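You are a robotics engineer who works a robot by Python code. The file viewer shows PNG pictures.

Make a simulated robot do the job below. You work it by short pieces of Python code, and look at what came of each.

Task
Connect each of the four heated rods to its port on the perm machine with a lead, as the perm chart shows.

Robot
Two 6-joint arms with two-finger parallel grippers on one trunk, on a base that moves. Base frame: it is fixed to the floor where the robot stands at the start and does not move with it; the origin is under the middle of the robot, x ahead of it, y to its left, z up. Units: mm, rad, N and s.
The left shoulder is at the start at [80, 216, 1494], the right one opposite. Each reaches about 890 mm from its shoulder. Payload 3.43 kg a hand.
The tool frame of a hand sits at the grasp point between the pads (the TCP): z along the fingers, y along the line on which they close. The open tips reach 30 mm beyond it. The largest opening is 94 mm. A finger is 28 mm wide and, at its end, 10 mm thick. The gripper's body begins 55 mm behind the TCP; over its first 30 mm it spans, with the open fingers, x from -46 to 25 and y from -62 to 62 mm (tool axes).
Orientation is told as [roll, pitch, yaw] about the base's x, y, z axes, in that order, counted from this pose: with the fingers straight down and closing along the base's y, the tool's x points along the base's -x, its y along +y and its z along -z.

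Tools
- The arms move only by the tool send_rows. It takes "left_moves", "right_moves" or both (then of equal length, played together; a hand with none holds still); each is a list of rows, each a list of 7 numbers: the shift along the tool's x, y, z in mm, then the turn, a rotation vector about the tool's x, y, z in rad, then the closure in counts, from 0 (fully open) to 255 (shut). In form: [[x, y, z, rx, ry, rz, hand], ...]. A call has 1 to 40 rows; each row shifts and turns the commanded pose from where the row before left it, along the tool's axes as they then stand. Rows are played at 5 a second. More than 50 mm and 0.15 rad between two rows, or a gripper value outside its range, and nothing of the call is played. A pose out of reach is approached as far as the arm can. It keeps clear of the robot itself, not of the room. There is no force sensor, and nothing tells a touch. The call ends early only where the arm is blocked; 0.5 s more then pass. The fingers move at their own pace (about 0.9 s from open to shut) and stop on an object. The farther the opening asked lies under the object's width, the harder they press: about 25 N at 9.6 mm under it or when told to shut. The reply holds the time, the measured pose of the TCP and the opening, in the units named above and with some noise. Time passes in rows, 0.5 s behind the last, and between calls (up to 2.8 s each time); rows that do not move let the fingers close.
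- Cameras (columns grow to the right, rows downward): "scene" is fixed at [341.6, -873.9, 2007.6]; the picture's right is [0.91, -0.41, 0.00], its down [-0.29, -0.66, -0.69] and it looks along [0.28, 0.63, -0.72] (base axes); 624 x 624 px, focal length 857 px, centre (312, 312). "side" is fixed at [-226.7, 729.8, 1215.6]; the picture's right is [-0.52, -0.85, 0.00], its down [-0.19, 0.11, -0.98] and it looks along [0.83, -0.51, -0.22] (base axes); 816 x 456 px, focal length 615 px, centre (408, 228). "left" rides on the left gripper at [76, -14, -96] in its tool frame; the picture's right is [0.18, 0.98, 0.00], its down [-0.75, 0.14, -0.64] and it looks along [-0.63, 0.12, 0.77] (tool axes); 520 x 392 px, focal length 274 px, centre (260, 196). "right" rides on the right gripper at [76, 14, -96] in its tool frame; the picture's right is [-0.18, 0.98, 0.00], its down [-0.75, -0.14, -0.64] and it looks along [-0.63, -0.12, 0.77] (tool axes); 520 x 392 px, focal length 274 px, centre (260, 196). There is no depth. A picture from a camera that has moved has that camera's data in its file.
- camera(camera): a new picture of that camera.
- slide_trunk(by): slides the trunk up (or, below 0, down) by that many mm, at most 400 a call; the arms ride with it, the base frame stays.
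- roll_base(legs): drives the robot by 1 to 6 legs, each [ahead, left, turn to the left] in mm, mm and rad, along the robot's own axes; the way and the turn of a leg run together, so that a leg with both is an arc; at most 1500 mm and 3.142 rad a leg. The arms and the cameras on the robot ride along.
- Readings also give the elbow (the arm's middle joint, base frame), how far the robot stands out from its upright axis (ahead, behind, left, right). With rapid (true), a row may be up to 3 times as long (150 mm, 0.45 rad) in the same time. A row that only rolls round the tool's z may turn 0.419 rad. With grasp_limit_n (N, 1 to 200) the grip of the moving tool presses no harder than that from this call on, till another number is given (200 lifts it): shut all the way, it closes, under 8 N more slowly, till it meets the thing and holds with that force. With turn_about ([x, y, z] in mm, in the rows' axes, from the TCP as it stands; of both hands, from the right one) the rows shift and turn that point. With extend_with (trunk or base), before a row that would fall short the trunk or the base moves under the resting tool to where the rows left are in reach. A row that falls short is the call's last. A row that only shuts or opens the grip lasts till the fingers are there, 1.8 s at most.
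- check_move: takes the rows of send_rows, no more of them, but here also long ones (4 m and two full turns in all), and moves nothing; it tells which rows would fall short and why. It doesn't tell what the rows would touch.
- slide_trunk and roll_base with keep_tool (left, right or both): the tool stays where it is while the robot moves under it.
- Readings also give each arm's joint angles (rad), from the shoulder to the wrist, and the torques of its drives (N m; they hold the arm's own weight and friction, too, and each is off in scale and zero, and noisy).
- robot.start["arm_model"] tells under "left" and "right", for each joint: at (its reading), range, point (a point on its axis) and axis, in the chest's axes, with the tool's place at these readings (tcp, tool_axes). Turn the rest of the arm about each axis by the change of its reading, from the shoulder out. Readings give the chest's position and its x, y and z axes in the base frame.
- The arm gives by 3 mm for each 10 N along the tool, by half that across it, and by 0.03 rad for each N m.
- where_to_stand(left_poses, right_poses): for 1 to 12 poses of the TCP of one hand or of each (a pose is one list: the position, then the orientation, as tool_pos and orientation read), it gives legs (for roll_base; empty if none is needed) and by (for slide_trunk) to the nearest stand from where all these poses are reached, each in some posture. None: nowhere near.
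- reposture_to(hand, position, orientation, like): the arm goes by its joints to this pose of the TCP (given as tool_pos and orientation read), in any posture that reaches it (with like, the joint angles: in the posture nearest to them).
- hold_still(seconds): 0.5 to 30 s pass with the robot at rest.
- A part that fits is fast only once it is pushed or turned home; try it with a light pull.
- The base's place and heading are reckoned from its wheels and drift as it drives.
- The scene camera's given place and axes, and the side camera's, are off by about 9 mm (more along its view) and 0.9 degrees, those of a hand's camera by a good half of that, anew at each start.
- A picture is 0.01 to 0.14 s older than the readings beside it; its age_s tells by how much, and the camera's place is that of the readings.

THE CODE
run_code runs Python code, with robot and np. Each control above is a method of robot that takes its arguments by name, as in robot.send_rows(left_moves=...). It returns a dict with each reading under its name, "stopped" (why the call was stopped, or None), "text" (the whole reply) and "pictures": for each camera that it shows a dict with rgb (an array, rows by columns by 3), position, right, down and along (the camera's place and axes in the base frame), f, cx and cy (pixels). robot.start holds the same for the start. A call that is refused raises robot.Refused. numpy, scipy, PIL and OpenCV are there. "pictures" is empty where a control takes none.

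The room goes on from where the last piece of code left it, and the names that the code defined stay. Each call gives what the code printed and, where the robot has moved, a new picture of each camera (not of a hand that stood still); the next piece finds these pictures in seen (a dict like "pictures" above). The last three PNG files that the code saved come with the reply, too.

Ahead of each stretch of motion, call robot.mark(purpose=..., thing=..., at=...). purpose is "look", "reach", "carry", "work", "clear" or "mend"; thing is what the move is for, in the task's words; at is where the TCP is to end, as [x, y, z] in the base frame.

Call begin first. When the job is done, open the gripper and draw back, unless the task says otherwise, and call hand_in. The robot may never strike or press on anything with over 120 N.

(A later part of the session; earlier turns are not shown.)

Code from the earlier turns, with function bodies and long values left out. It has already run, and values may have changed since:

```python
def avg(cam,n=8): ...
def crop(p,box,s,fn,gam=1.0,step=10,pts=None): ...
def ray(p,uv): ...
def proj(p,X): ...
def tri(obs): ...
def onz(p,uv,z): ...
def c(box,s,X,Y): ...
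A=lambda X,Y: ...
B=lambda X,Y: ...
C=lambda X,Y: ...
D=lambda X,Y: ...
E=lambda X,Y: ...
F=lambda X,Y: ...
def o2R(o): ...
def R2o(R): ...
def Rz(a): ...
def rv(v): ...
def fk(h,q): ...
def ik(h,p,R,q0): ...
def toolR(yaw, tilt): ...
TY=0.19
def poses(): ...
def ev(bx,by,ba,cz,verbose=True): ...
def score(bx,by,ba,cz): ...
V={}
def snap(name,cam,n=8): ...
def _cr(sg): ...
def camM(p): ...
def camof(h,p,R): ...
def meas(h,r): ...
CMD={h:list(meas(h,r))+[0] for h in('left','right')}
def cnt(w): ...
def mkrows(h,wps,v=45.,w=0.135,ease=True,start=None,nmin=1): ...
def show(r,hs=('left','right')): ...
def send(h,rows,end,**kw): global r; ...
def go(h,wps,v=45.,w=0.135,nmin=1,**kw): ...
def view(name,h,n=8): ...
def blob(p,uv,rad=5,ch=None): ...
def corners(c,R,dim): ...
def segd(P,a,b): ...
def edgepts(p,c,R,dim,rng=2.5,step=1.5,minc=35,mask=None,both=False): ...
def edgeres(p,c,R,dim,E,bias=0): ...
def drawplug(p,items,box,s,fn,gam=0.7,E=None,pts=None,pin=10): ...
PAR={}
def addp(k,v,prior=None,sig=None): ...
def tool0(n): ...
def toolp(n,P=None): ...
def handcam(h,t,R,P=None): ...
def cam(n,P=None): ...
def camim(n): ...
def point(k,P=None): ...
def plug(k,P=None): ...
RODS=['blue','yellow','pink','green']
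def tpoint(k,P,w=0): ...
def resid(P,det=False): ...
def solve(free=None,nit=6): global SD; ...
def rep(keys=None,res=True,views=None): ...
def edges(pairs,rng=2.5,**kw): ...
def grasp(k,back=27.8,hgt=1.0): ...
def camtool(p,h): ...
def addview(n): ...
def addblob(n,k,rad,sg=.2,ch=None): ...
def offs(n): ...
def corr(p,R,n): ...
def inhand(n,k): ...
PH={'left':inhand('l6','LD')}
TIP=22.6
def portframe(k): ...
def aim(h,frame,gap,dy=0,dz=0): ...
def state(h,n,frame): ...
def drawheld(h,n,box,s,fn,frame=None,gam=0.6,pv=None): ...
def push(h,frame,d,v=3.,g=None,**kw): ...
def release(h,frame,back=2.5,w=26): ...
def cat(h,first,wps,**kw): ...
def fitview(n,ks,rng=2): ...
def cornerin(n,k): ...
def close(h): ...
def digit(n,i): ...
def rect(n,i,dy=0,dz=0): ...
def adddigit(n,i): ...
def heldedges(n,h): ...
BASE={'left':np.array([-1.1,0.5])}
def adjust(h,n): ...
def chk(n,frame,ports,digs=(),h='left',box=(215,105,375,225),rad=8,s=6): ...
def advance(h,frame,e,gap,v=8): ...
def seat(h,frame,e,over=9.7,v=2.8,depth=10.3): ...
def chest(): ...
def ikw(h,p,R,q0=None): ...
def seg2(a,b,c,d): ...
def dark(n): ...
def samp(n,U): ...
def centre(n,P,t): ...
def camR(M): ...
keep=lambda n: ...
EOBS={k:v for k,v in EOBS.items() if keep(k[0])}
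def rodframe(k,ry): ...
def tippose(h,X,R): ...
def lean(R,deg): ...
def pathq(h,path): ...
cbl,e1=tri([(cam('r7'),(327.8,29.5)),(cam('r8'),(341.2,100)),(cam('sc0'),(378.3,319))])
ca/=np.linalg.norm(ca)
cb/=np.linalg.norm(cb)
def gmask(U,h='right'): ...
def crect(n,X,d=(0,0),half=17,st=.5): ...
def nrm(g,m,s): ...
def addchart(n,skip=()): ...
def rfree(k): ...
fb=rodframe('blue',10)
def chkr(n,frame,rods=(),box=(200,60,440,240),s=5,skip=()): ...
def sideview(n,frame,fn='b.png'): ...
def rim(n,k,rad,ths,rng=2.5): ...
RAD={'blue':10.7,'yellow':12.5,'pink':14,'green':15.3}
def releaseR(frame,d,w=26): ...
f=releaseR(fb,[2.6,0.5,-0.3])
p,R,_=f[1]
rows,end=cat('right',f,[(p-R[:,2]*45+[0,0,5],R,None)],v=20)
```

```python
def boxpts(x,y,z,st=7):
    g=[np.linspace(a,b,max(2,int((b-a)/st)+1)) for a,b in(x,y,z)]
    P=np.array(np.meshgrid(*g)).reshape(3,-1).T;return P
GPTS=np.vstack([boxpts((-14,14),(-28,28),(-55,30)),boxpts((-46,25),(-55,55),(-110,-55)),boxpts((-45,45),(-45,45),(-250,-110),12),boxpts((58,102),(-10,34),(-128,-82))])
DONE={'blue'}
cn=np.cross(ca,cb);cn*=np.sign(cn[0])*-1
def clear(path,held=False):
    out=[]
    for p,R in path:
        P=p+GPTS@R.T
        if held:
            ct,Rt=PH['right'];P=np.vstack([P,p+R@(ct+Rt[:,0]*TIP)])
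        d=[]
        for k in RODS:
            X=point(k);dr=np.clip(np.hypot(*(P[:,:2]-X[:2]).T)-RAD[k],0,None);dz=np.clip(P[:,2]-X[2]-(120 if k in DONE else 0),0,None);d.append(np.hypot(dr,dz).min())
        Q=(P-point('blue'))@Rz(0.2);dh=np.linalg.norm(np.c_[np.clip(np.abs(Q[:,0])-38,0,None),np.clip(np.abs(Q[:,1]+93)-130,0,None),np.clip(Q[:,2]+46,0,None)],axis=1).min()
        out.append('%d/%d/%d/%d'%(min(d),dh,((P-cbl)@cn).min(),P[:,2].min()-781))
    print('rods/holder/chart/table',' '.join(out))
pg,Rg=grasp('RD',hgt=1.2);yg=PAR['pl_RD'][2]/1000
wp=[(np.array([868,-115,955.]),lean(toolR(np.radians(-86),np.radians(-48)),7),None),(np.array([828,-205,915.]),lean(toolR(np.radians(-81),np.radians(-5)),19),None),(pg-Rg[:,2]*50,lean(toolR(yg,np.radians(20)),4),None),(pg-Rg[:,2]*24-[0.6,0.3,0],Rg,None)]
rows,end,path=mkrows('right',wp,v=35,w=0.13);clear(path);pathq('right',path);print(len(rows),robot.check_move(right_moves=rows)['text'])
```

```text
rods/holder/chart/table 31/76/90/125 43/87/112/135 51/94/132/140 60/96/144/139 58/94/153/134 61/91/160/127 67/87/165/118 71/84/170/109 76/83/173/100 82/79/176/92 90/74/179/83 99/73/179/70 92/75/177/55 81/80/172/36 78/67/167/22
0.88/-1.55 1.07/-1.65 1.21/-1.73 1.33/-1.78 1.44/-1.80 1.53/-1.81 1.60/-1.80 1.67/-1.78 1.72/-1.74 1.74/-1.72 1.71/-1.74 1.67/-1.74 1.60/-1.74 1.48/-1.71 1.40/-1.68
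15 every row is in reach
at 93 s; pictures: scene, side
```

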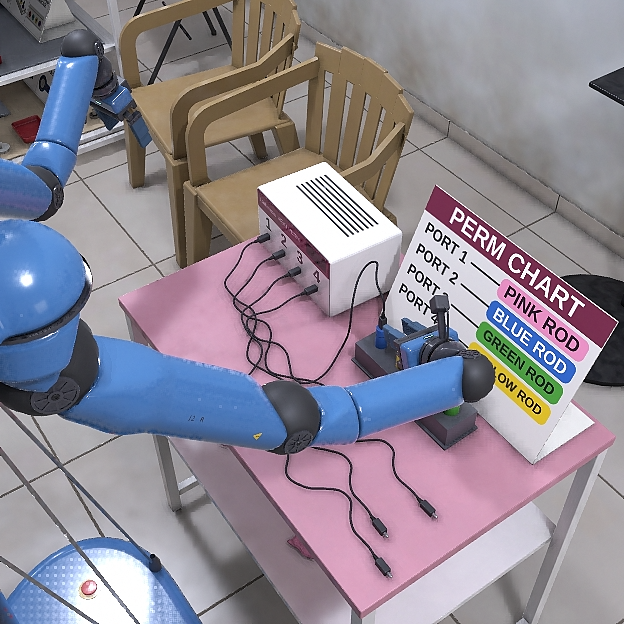

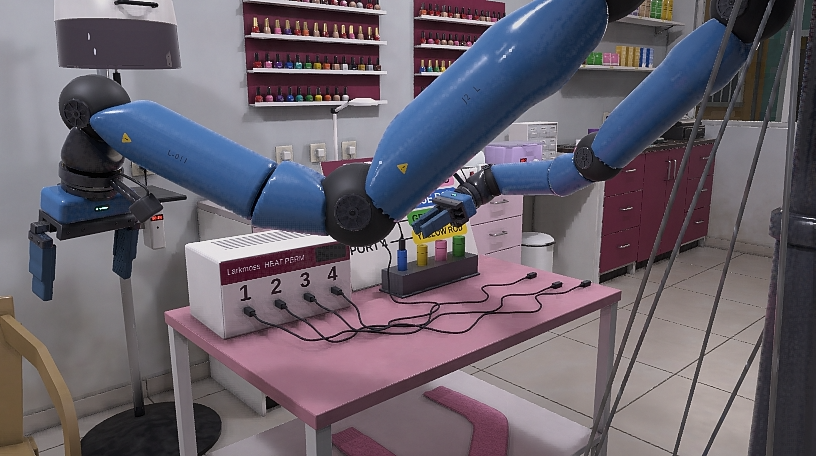

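```python
robot.mark(purpose="reach",thing="right plug of port 4's lead",at=pg.round(0).tolist())
send('right',rows,end);view('r14','right');addview('r14')
drawplug(camim('r14'),[plug(k) for k in('RA','RB2','RD')],(20,40,340,200),4,'a.png')
```

```text
right pos [ 814.1 -238.7  837.5] err [ 0.5 -0.5  0.6] rot mrad [-1.4 -1.2  3.3] w 26.2 q [0.042, 0.325, 0.0, 1.393, -0.438, -1.676, 1.449] tq [-0.77, 10.92, 0.41, 8.41, -0.38, -0.13, -0.12]
stopped None t 96.7 chest [211.6, -28.7, 1343.3]
at 97 s; pictures: scene, right, side, a.png
```

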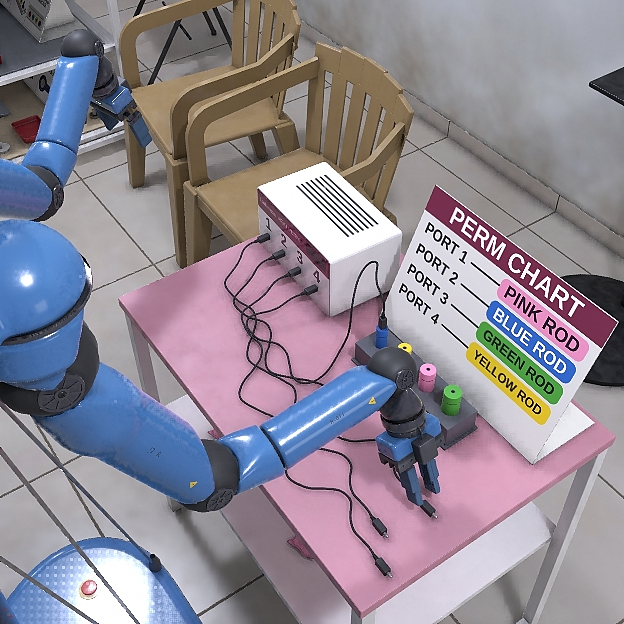

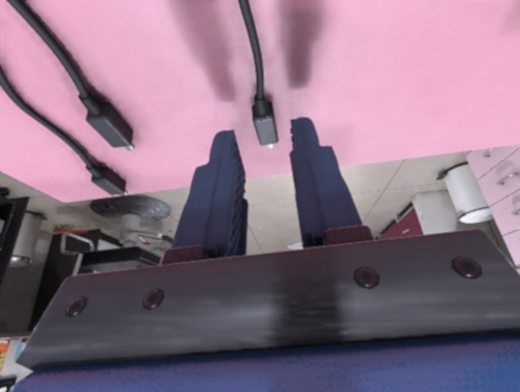

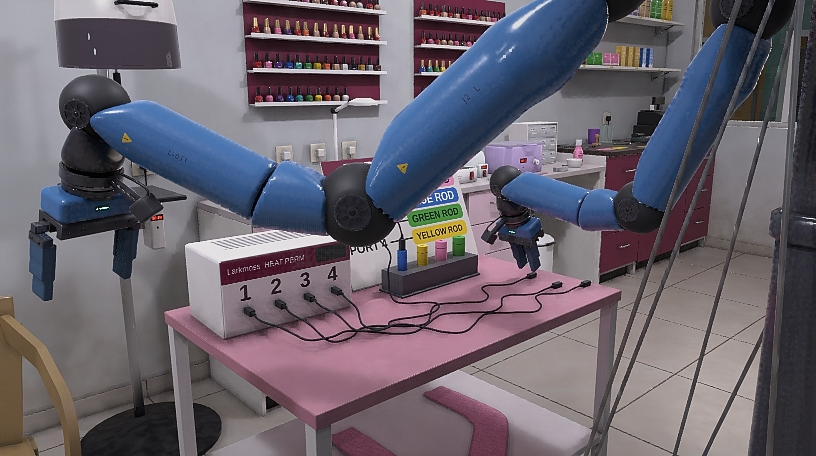

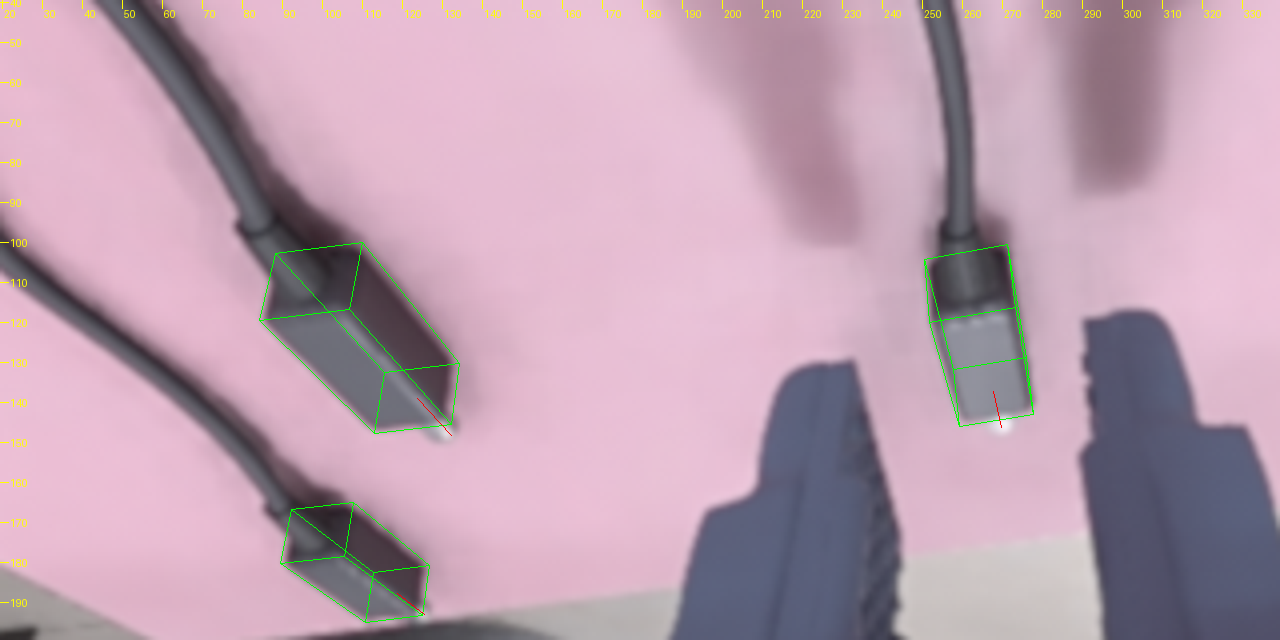

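```python
fitview('r14',['RD','RB2','RA']);cornerin('r14','RD')
pg,Rg=grasp('RD',hgt=1.1,back=28.0);o=0.6*offs('r14')[0]
go('right',[(pg-o,Rg,None)],v=12);view('r15','right');addview('r15')
fitview('r15',['RD','RB2','RA'],3);cornerin('r15','RD')
drawplug(camim('r15'),[plug(k) for k in('RD',)],(200,90,320,200),7,'b.png',E=EOBS[('r15','RD')])
```

```text
v_r14 [-0.01, -0.66, -0.49, -1.06, -0.15, -0.72] +- [0.08, 0.15, 0.12, 1.01, 1.0, 0.91]
pl_RD [819.6, -262.6, -1353.79] +- [0.02, 0.07, 2.63]
pl_RB2 [733.33, -259.63, -1428.5] +- [0.03, 0.05, 4.45]
pl_RA [705.38, -322.45, -1416.32] +- [0.04, 0.08, 5.45]
r14 RDe 0.17(52); r14 RB2e 0.17(62); r14 RAe 0.21(43)
corner in plug frame [-23.7  -0.2  17.7] offs [ 0.7 -1.3  0.3]
right pos [ 816.5 -246.8  814. ] err [ 0.6  0.  -0.9] rot mrad [-0.7 -0.1  0.8] w 26.2 q [0.058, 0.328, 0.0, 1.314, -0.435, -1.6, 1.464] tq [0.15, 10.44, 0.85, 8.88, -0.24, -0.06, 0.11]
stopped None t 97.5 chest [211.4, -28.6, 1343.3]
v_r15 [0.53, -0.04, 0.05, -0.18, -0.62, -0.32] +- [0.05, 0.13, 0.1, 0.95, 0.94, 0.89]
pl_RD [819.6, -262.6, -1353.07] +- [0.02, 0.06, 2.29]
pl_RB2 [733.33, -259.63, -1430.17] +- [0.03, 0.05, 3.63]
pl_RA [705.38, -322.46, -1418.26] +- [0.04, 0.08, 4.92]
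r15 RDe 0.25(57); r15 RB2e 0.32(55); r15 RAe 0.16(40)
corner in plug frame [-15.8   0.4  -5.2] offs [ 0.7 -0.2 -0.6]
at 98 s; pictures: scene, right, side, b.png
```

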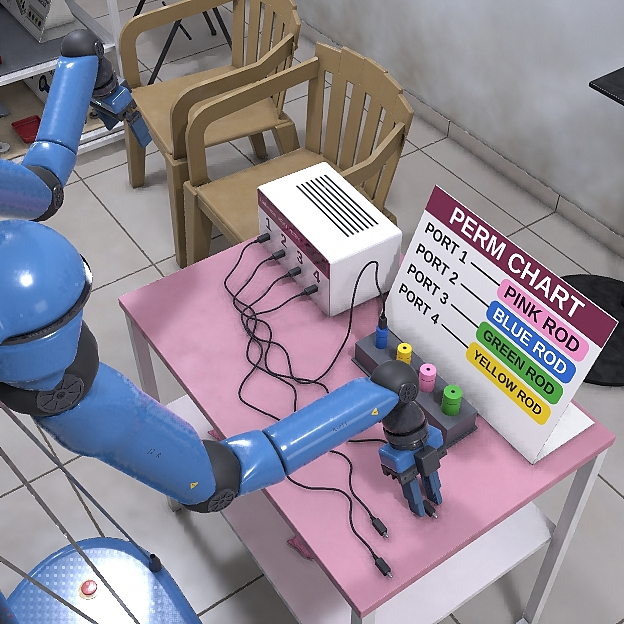

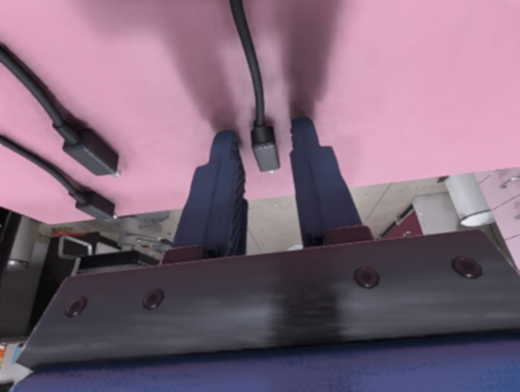

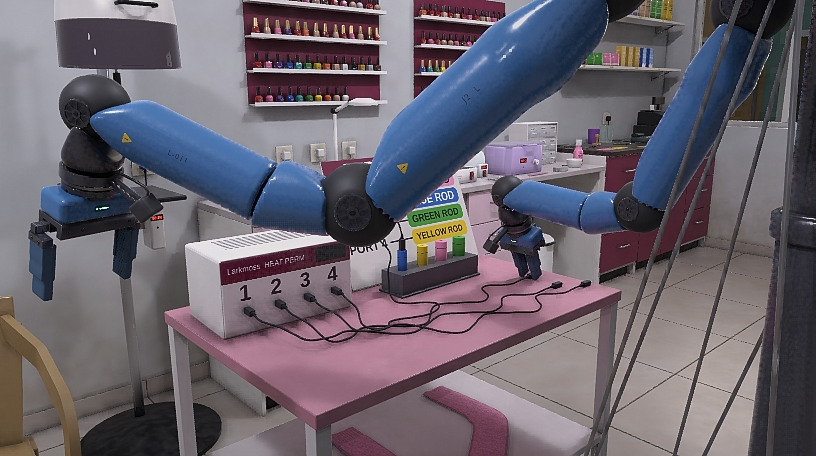

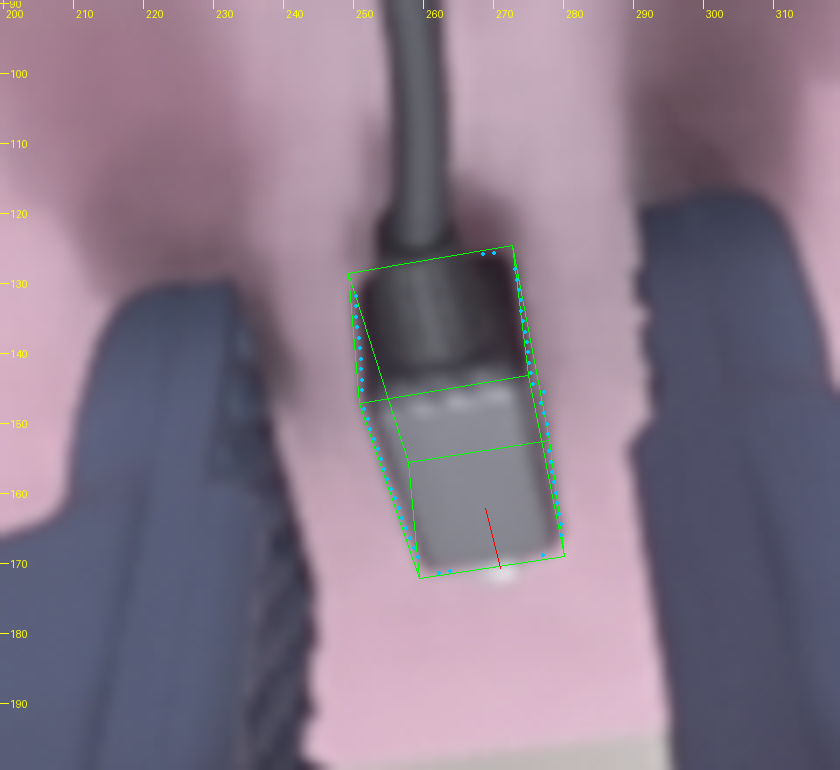

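```python
close('right');view('r16','right');addview('r16')
PH['right']=inhand('r15','RD');BASE['right']=heldedges('r15','right');print(PH['right'][0],BASE['right'].tolist(),heldedges('r16','right').tolist())
adjust('right','r16')
o_,Rb_=chest()
for k in('yellow','pink','green'):
    for dz in(0,-40,-70):
        out=[]
        for ry in(5,10,15,20,25,30):
            p,R=aim('right',rodframe(k,ry),-18);q,e_,m=ik('right',Rb_.T@(p-o_-[0,0,dz]),Rb_.T@R,[.2,.7,0,.8,1.1,-1.4,1.5]);out.append('%d:%.2f%s'%(ry,q[3],'' if e_<1 else '!'))
        print(k,dz,out)
```

```text
right pos [ 816.5 -246.5  813.6] err [ 0.6  0.3 -1.3] rot mrad [-0.7 -0.1  0.8] w 11.5 q [0.058, 0.33, 0.0, 1.312, -0.435, -1.6, 1.464] tq [0.14, 10.14, 0.16, 8.34, -0.4, -0.13, 0.05]
stopped None t 98.3 chest [211.5, -28.5, 1343.3]
[-2.6  0.  32. ] [-0.45, 0.35] [0.55, 1.3]
in-hand shift up, pitch [0.61, 2.62] [0.04999999999999999, -0.04999999999999999]
yellow 0 ['5:0.22!', '10:0.22!', '15:0.61', '20:0.80', '25:0.94', '30:1.05']
yellow -40 ['5:0.33', '10:0.67', '15:0.85', '20:0.99', '25:1.10', '30:1.20']
yellow -70 ['5:0.63', '10:0.83', '15:0.97', '20:1.09', '25:1.20', '30:1.29']
pink 0 ['5:0.22!', '10:0.22!', '15:0.26', '20:0.65', '25:0.83', '30:0.96']
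pink -40 ['5:0.22!', '10:0.44', '15:0.71', '20:0.88', '25:1.01', '30:1.12']
pink -70 ['5:0.33', '10:0.67', '15:0.86', '20:1.00', '25:1.11', '30:1.22']
green 0 ['5:0.22!', '10:0.22!', '15:0.22!', '20:0.22!', '25:0.61', '30:0.80']
green -40 ['5:0.22!', '10:0.22!', '15:0.35', '20:0.68', '25:0.85', '30:0.99']
green -70 ['5:0.22!', '10:0.22!', '15:0.64', '20:0.83', '25:0.98', '30:1.10']
at 98 s; pictures: scene, right, side
```

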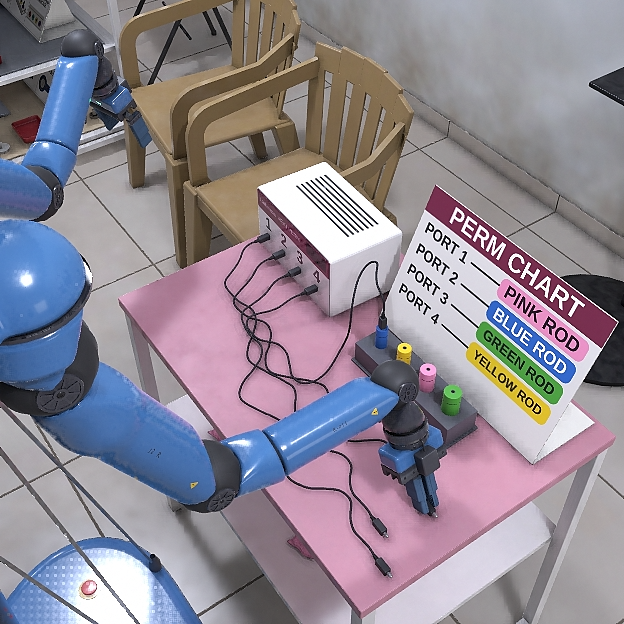

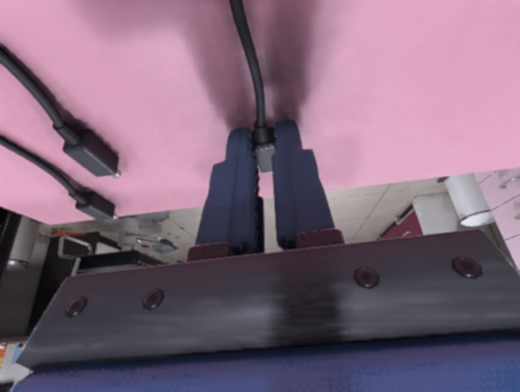

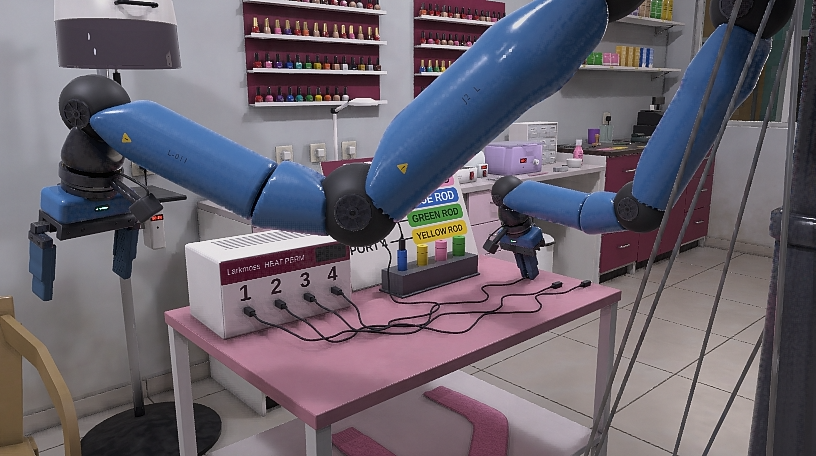

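```python
def carry1(k,ry,mid,off=(-42,-58,46),ln=20):
    fr=rodframe(k,ry);pa,Ra=aim('right',fr,22);p0,R0_,_=CMD['right']
    hd=np.degrees(TY-np.pi/2)-ry
    F=Rz(np.radians(hd+90))
    w_=tippose('right',fr[0]+F@np.array(off,float),Ra)
    wp=[(p0+[0,2,30],R0_,None),tippose('right',mid,lean(toolR(np.radians(0.5*(hd-79)),np.radians(-14)),ln)),w_]
    rows,end,path=mkrows('right',wp,v=33,w=0.12);clear(path,True);pathq('right',path)
    cc=handcam('right',*w_[:2]);print([proj(cc,point(k)).round().tolist() for k in RODS])
    t=robot.check_move(right_moves=rows)['text'];print(len(rows),t)
    return fr,rows,end,'every row' in t
fy,rows,end,ok=carry1('yellow',20,(822,-205,885))
assert ok
robot.mark(purpose="carry",thing="right plug of port 4's lead to the yellow rod",at=aim('right',fy,-10)[0].round(0).tolist())
send('right',rows,end);view('r17','right');addview('r17');print(heldedges('r17','right').tolist())
crop(V['r17'],(160,0,440,240),5,'a.png',0.7,pts=[proj(cam('r17'),point(k))-0.5 for k in RODS])
```

```text
rods/holder/chart/table 79/64/165/19 85/84/173/41 97/82/179/57 111/82/184/71 106/85/189/81 101/91/194/89 98/97/197/96 97/101/198/103 96/102/198/108 93/103/195/113 87/102/190/119 81/100/184/125 78/97/175/130 72/95/165/135 65/94/154/139 63/94/148/141
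1.38/-1.66 1.48/-1.72 1.58/-1.75 1.66/-1.78 1.72/-1.79 1.77/-1.78 1.81/-1.77 1.84/-1.73 1.82/-1.75 1.78/-1.76 1.72/-1.75 1.66/-1.73 1.58/-1.70 1.50/-1.66 1.39/-1.61 1.34/-1.58
[[288.0, 84.0], [323.0, 130.0], [367.0, 190.0], [425.0, 267.0]]
16 every row is in reach
right pos [856.7 -86.5 961.8] err [-0.1  0.2  1.1] rot mrad [ 0.6 -3.5 -0.4] w 11.4 q [0.284, 0.412, 0.0, 1.339, 1.133, -1.583, 1.759] tq [0.78, 11.35, 0.27, 9.43, 1.56, 0.12, 0.04]
stopped None t 102.0 chest [211.5, -28.5, 1343.3]
[-0.7, 0.4]
at 102 s; pictures: scene, right, side, a.png
```

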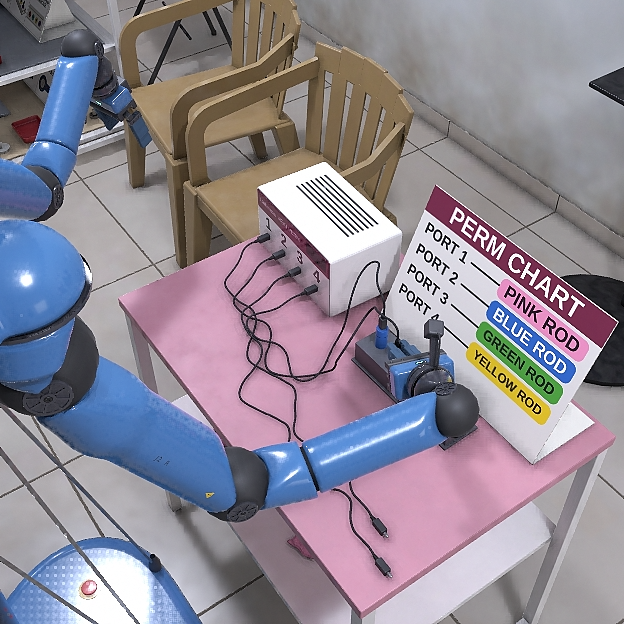

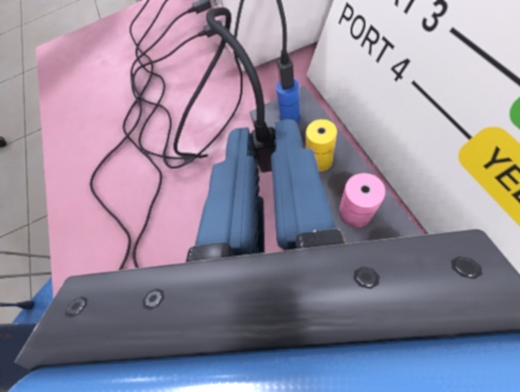

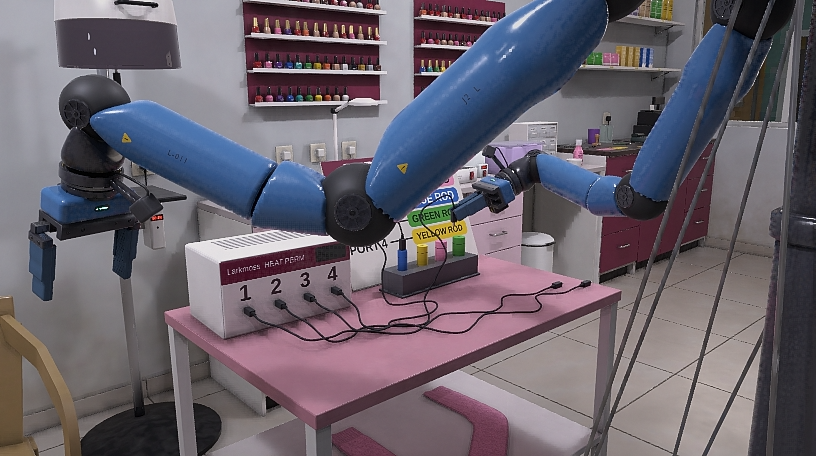

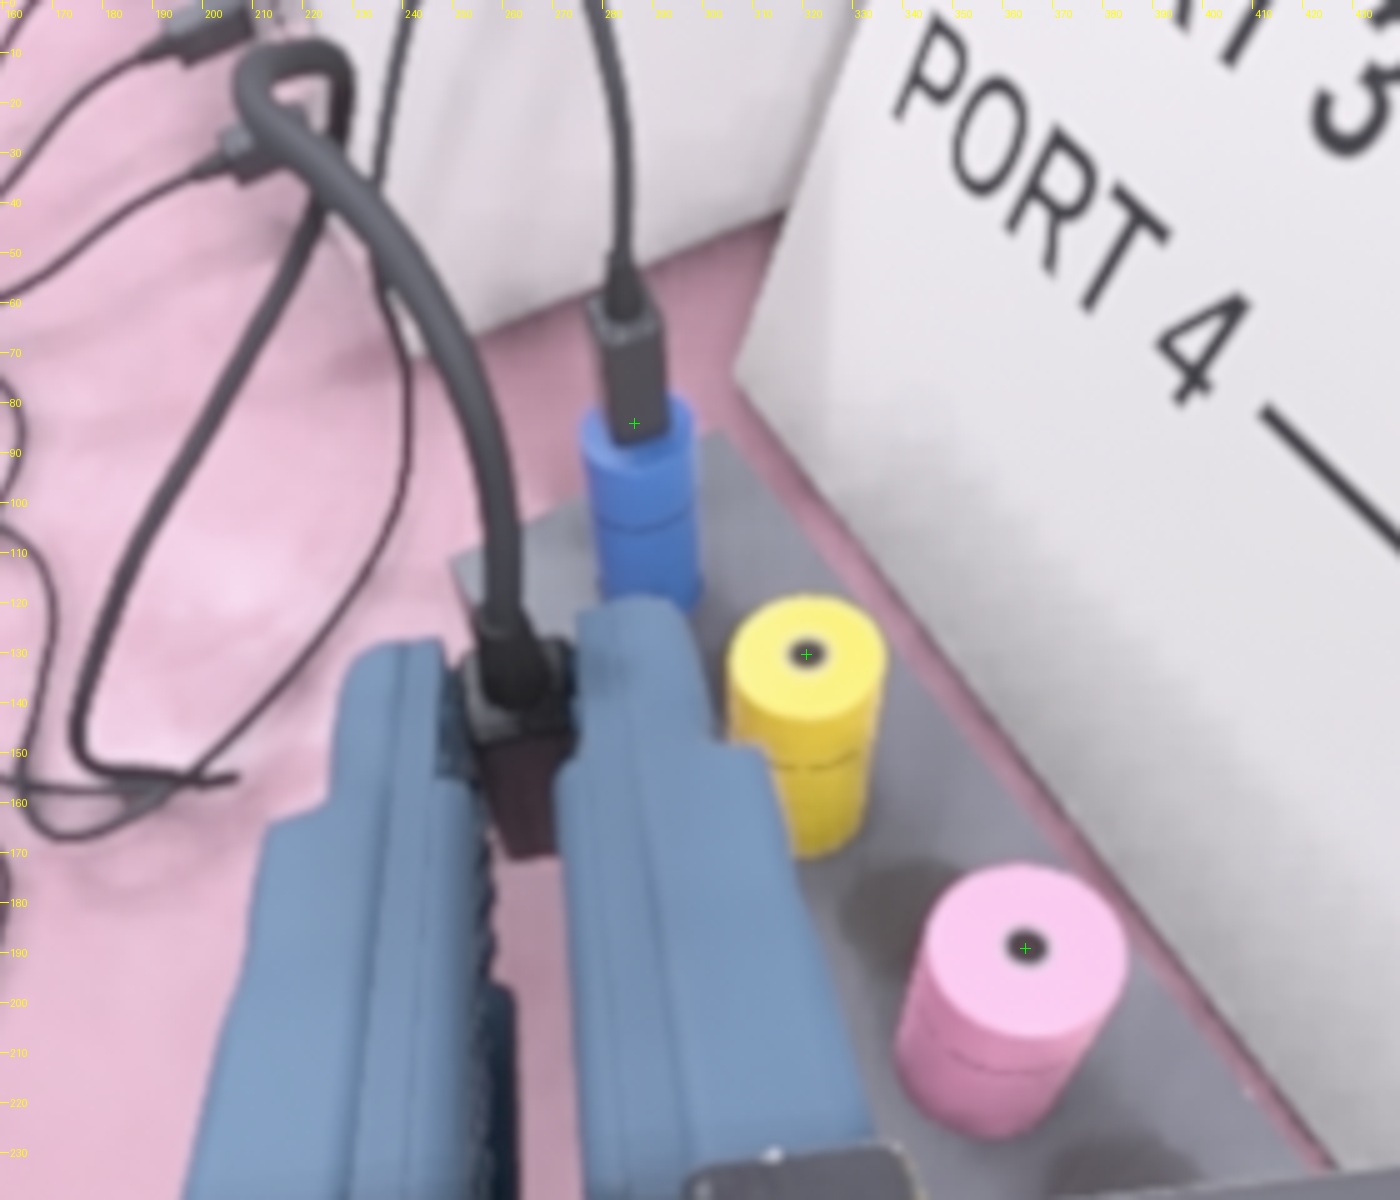

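```python
for k,rad in(('yellow',6),('pink',7)): addblob('r17',k,rad,.15)
addchart('r17');solve(rfree);rep(['he_right','v_r17','hold']+['d_'+k for k in RODS],views=['r17'])
PH['right']=inhand('r15','RD');BASE['right']=heldedges('r15','right');adjust('right','r16');print(heldedges('r17','right').tolist());BASE['right']=heldedges('r17','right')
def over(k,ry,n,gap=4.2):
    fr=rodframe(k,ry);o=offs(n)[0]*0.5+[0.4,0,0];pa,Ra=aim('right',fr,gap);p0=CMD['right'][0]
    pb=aim('right',fr,24)[0];d=p0-pb;d[2]=0
    rows,end,path=mkrows('right',[(pb+0.12*d-o,Ra,None),(aim('right',fr,11)[0]-o,Ra,None),(pa-o,Ra,None)],v=15);clear(path,True)
    send('right',rows,end);return fr
fy=over('yellow',20,'r17')
e,a=chkr('r18',fy,box=(240,135,310,205),s=12);sideview('r18',fy)
```

```text
r17 yellow pred [321.3 130.9] seen [321.5 130.9]
r17 pink pred [365.2 189.6] seen [365.4 189.4]
r17 k1 [-0.0, 0.4] 0.16; k2 [-0.0, 0.4] 0.14; k3 [0.1, 0.5] 0.13
he_right [-3.33, -4.23, 2.65, -0.79, -10.6, -3.16] +- [0.1, 0.1, 0.08, 0.68, 0.87, 1.12]
v_r17 [-0.21, 0.07, 0.29, 0.27, -0.12, -0.28] +- [0.27, 0.3, 0.4, 1.11, 1.12, 0.93]
hold [899.44, 51.94, 876.37, 201.67, 62.09] +- [0.49, 0.57, 0.41, 4.12, 0.27]
d_blue [0.08, 0.03, -0.02] +- [0.43, 0.44, 0.27]
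d_yellow [-0.07, -0.01, -0.03] +- [0.29, 0.31, 0.27]
d_pink [-0.1, -0.09, 0.06] +- [0.32, 0.33, 0.27]
d_green [0.09, 0.06, -0.01] +- [0.44, 0.44, 0.28]
r17 yellow [-0.0, -0.0]; r17 pink [-0.0, 0.0]; r17 k1 [0.0, -0.0]; r17 k2 [0.0, 0.0]; r17 k3 [0.0, -0.0]
in-hand shift up, pitch [0.61, 2.62] [0.0, -0.04999999999999999]
[-0.65, 0.4]
rods/holder/chart/table 60/92/141/140 54/88/128/137 42/83/115/132 31/76/103/126 23/69/92/118 10/56/81/106 3/49/78/98
right pos [906.6 -33.9 917.7] err [-0.4  1.6 -0.5] rot mrad [ 1.7 -2.4 -1.7] w 11.4 q [0.178, 0.593, 0.0, 0.904, 1.145, -1.382, 1.573] tq [-0.24, 13.57, 0.48, 8.87, 1.45, 0.02, 0.12]
stopped None t 103.7 chest [211.5, -28.7, 1343.3]
r18 k1 [-0.7, 0.2] 0.14; k2 [-0.7, 0.1] 0.13; k3 [-0.6, 0.1] 0.10
tip in socket frame [-4.02, -0.38, -1.56] rot mrad [1.1 1.3 1.5]
offs [-0.6  0.  -1.1] vfit [ 0.4 -0.2  0.1 -0.1 -0.1 -0.1] sd [0.3 0.4 0.4 1.1 1.2 1.1] held [-0.05, -0.15]
at 104 s; pictures: scene, right, side, a.png, b.png
```

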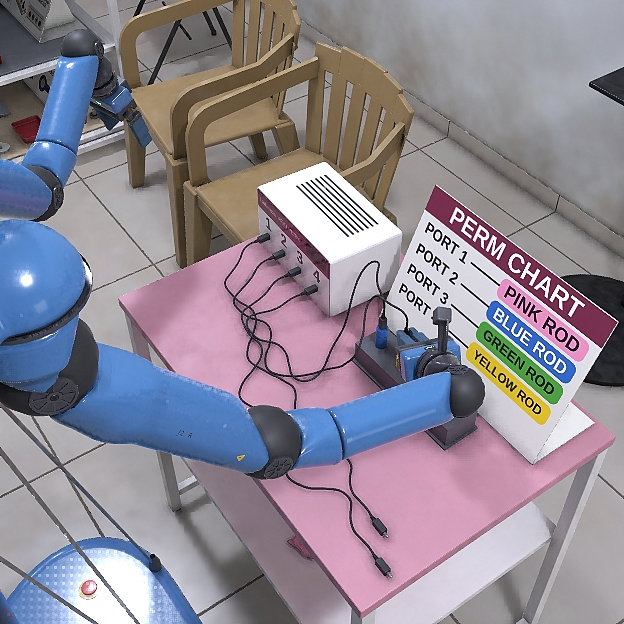

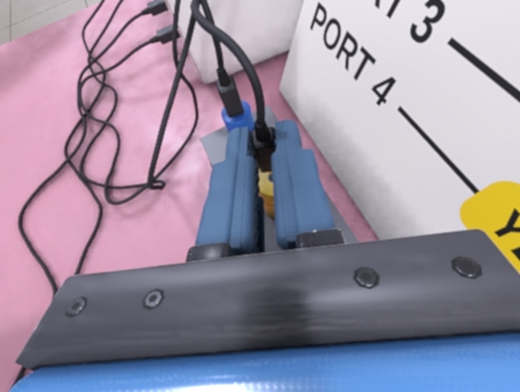

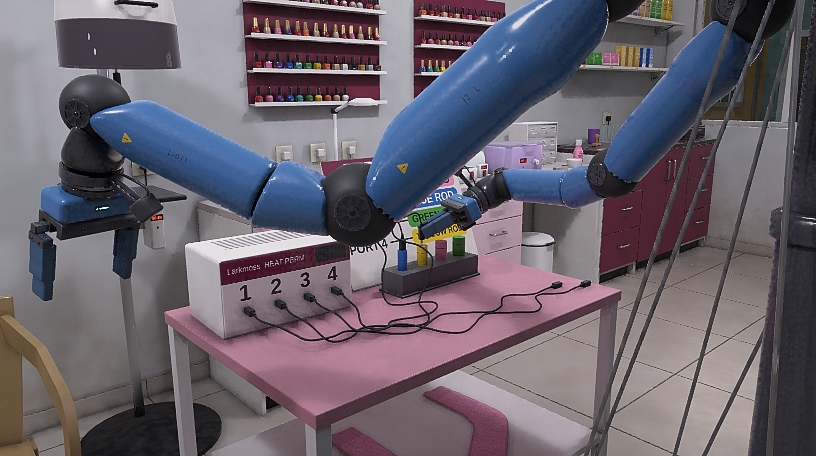

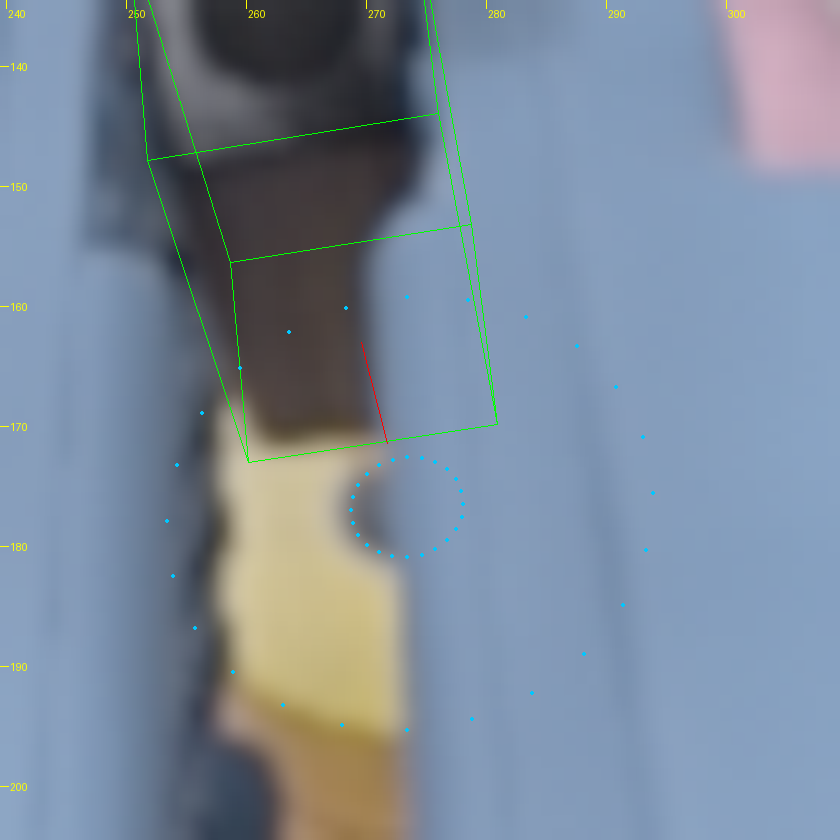

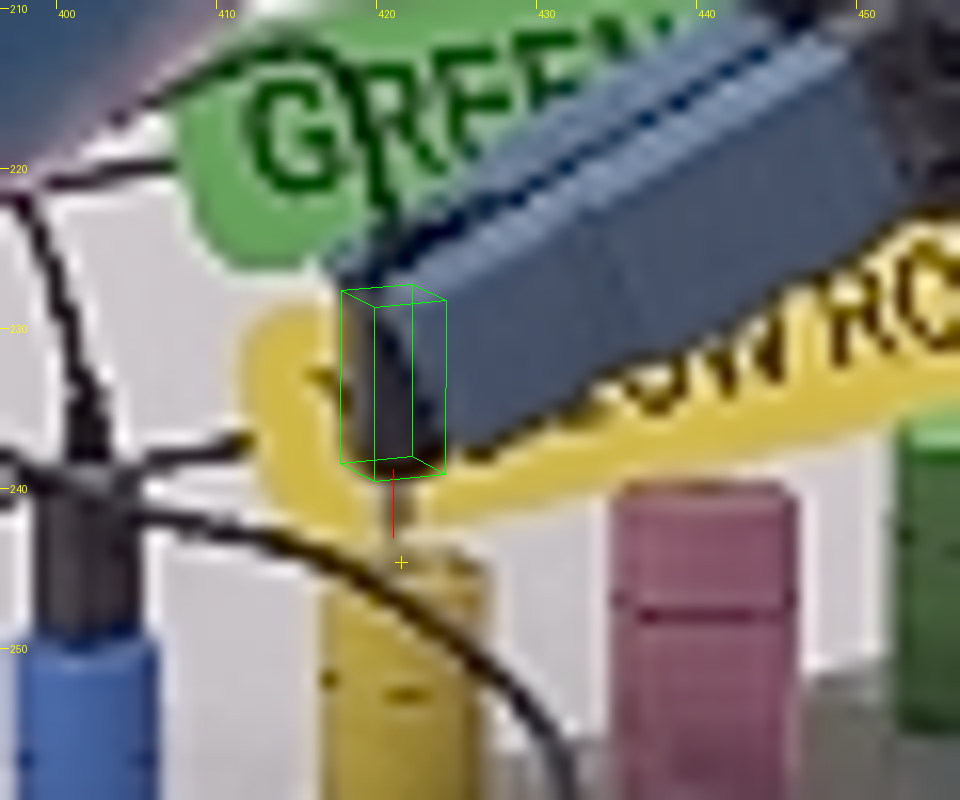

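```python
advance('right',fy,np.array([-4.4,-0.25,-1.35]),2.2,v=3)
e,a=chkr('r19',fy,box=(240,135,310,205),s=12);sideview('r19',fy)
```

```text
right pos [907.  -36.6 915.3] err [-0.1  0.2 -0.7] rot mrad [ 1.8 -1.6  0.1] w 11.4 q [0.182, 0.597, 0.0, 0.888, 1.147, -1.382, 1.56] tq [0.78, 14.06, 0.65, 9.17, 1.6, -0.04, 0.14]
stopped None t 104.2 chest [211.6, -28.6, 1343.3]
r19 k1 [-0.5, 0.1] 0.14; k2 [-0.4, 0.1] 0.13; k3 [-0.3, 0.1] 0.10
tip in socket frame [-1.2, 0.35, 0.41] rot mrad [-0.2  1.1  2. ]
offs [ 0.   0.5 -0.5] vfit [ 0.3  0.   0.2  0.1 -0.1 -0.1] sd [0.3 0.4 0.4 1.1 1.2 1.1] held [0.0, -0.15]
at 104 s; pictures: scene, side, a.png, b.png
```

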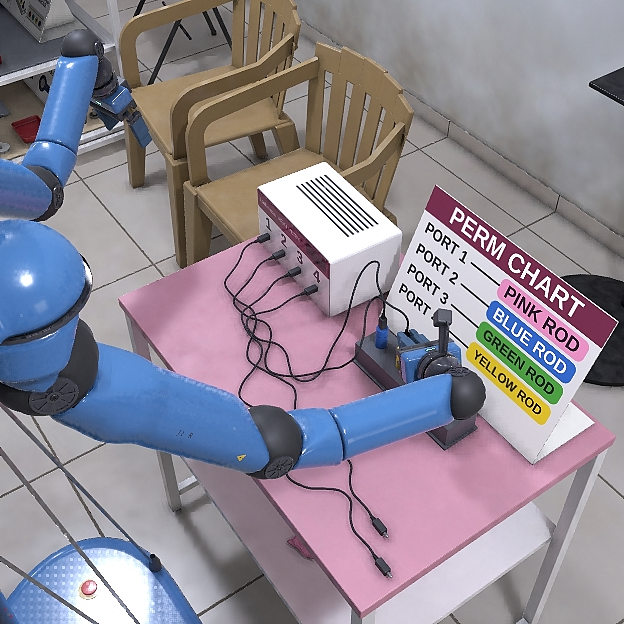

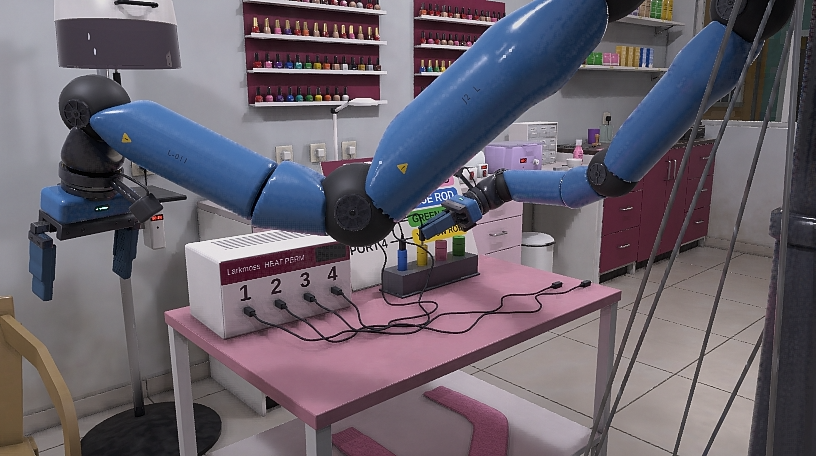

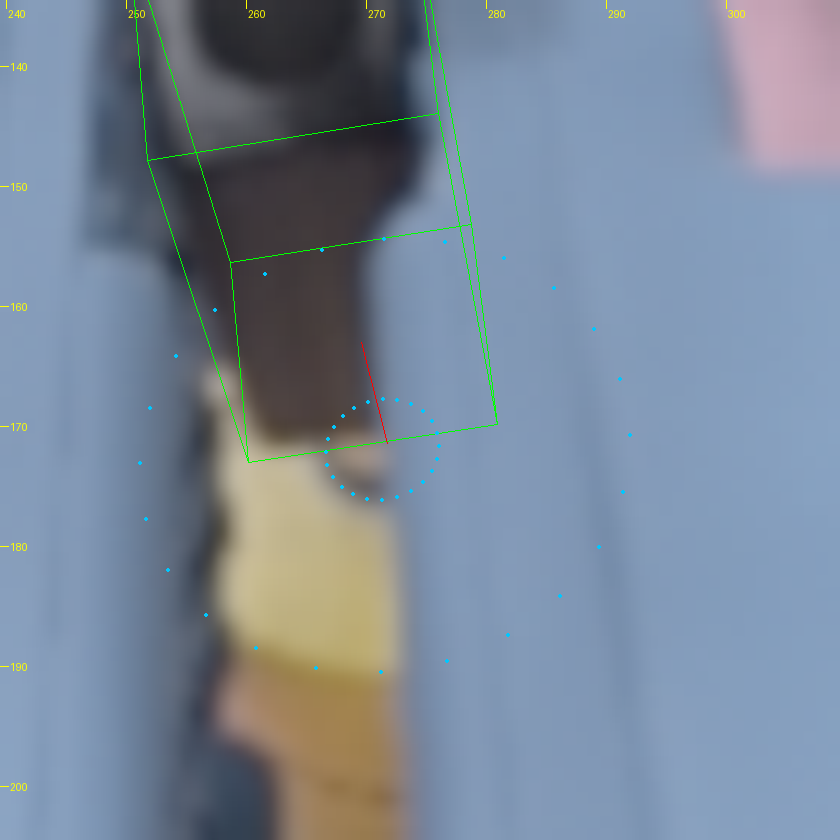

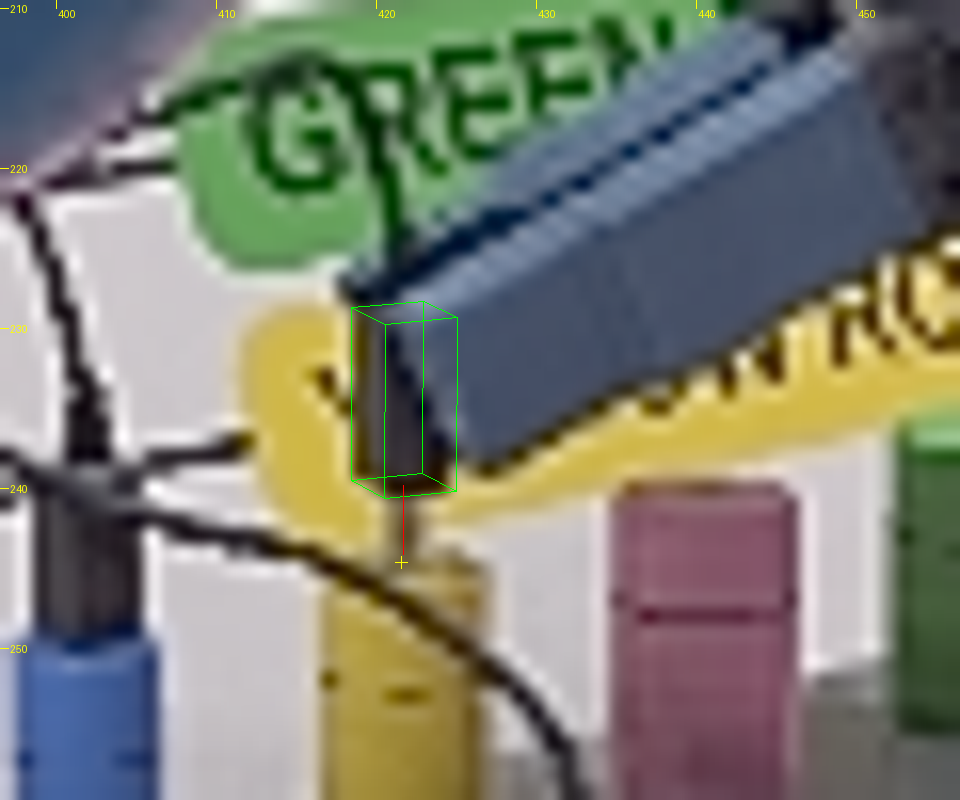

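```python
robot.mark(purpose="work",thing="press the plug into the yellow rod",at=aim('right',fy,-10)[0].round(0).tolist())
push('right',fy,[1.7+10.2+7.8,-0.3,-0.2],v=2.8)
e,a=chkr('r20',fy,box=(240,120,310,205),s=9);sideview('r20',fy)
```

```text
right pos [907.4 -37.2 904.3] err [ 0.6 -0.6  8. ] rot mrad [21.  -8.6  2. ] w 11.4 q [0.187, 0.621, 0.0, 0.791, 1.178, -1.358, 1.485] tq [1.34, 7.92, 0.48, 2.92, -2.33, 0.24, 0.01]
stopped None t 106.2 chest [207.4, -28.1, 1344.8]
r20 k1 [-0.4, 1.4] 0.14; k2 [-0.4, 1.4] 0.13; k3 [-0.3, 1.4] 0.11
tip in socket frame [9.65, 0.37, 0.8] rot mrad [-1.8 20.6  5. ]
offs [-8.3  0.8  0.8] vfit [-0.3 -0.3 -0.6 -0.4  0.3  0.1] sd [0.3 0.4 0.4 1.1 1.2 1.1] held [0.0, -0.15]
at 106 s; pictures: scene, right, side, a.png, b.png
```

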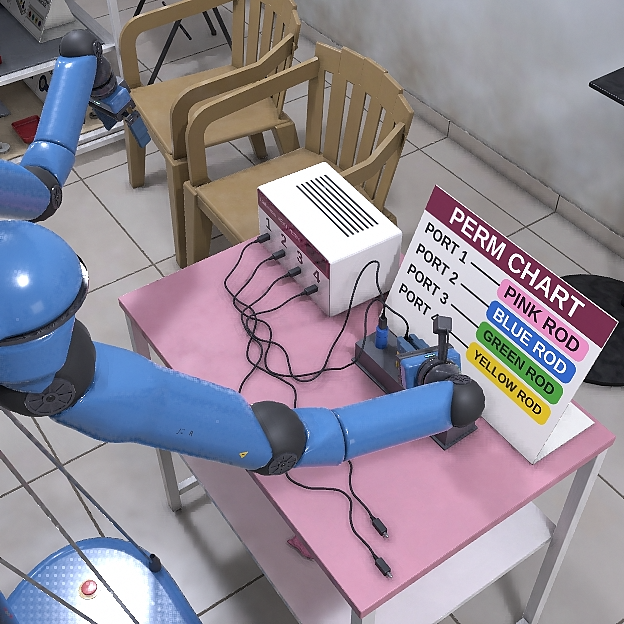

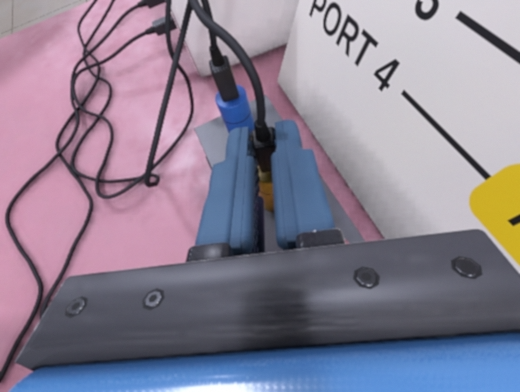

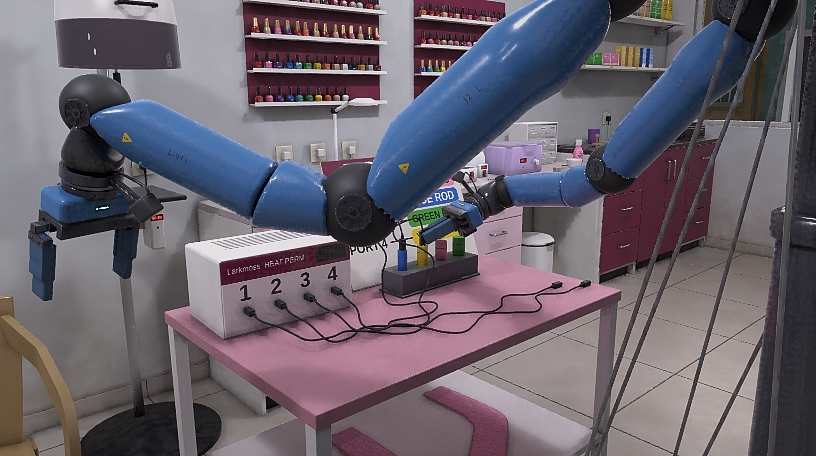

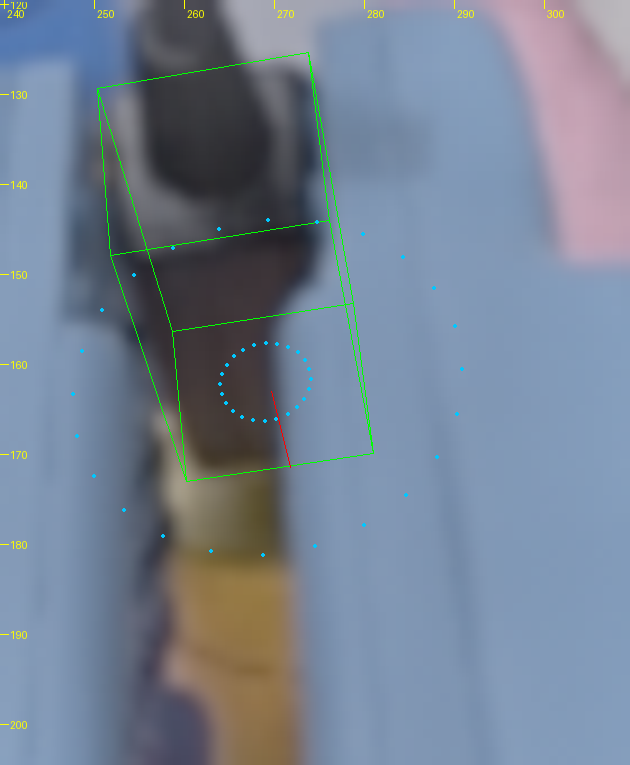

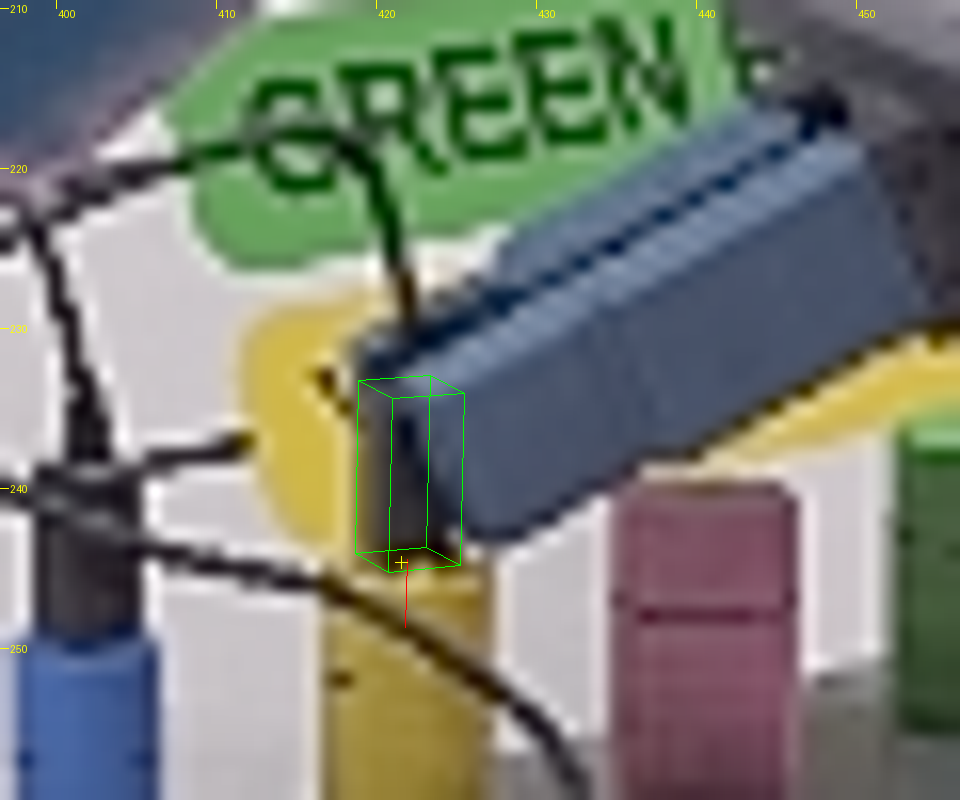

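```python
robot.mark(purpose="work",thing="light pull on the plug in the yellow rod",at=aim('right',fy,-10)[0].round(0).tolist())
push('right',fy,[-10.4,0,0],v=3)
e,a=chkr('r21',fy,box=(240,120,310,205),s=9);sideview('r21',fy)
```

```text
right pos [908.6 -36.1 906. ] err [ 1.8  0.5 -0.7] rot mrad [-1.2 -1.5 -1.8] w 11.4 q [0.182, 0.607, 0.0, 0.841, 1.152, -1.367, 1.527] tq [0.54, 13.64, 0.18, 9.04, 1.88, -0.07, 0.0]
stopped None t 107.6 chest [210.3, -28.2, 1344.8]
r21 k1 [0.7, 1.5] 0.14; k2 [0.5, 1.4] 0.14; k3 [0.4, 1.5] 0.11
tip in socket frame [7.89, 1.1, 0.16] rot mrad [ 0.5 -0.3  0.7]
offs [-0.2  1.6 -0.6] vfit [-0.8  0.  -0.3 -0.1  0.2  0.4] sd [0.3 0.4 0.4 1.1 1.2 1.1] held [0.05, -0.1]
at 108 s; pictures: scene, side, a.png, b.png
```

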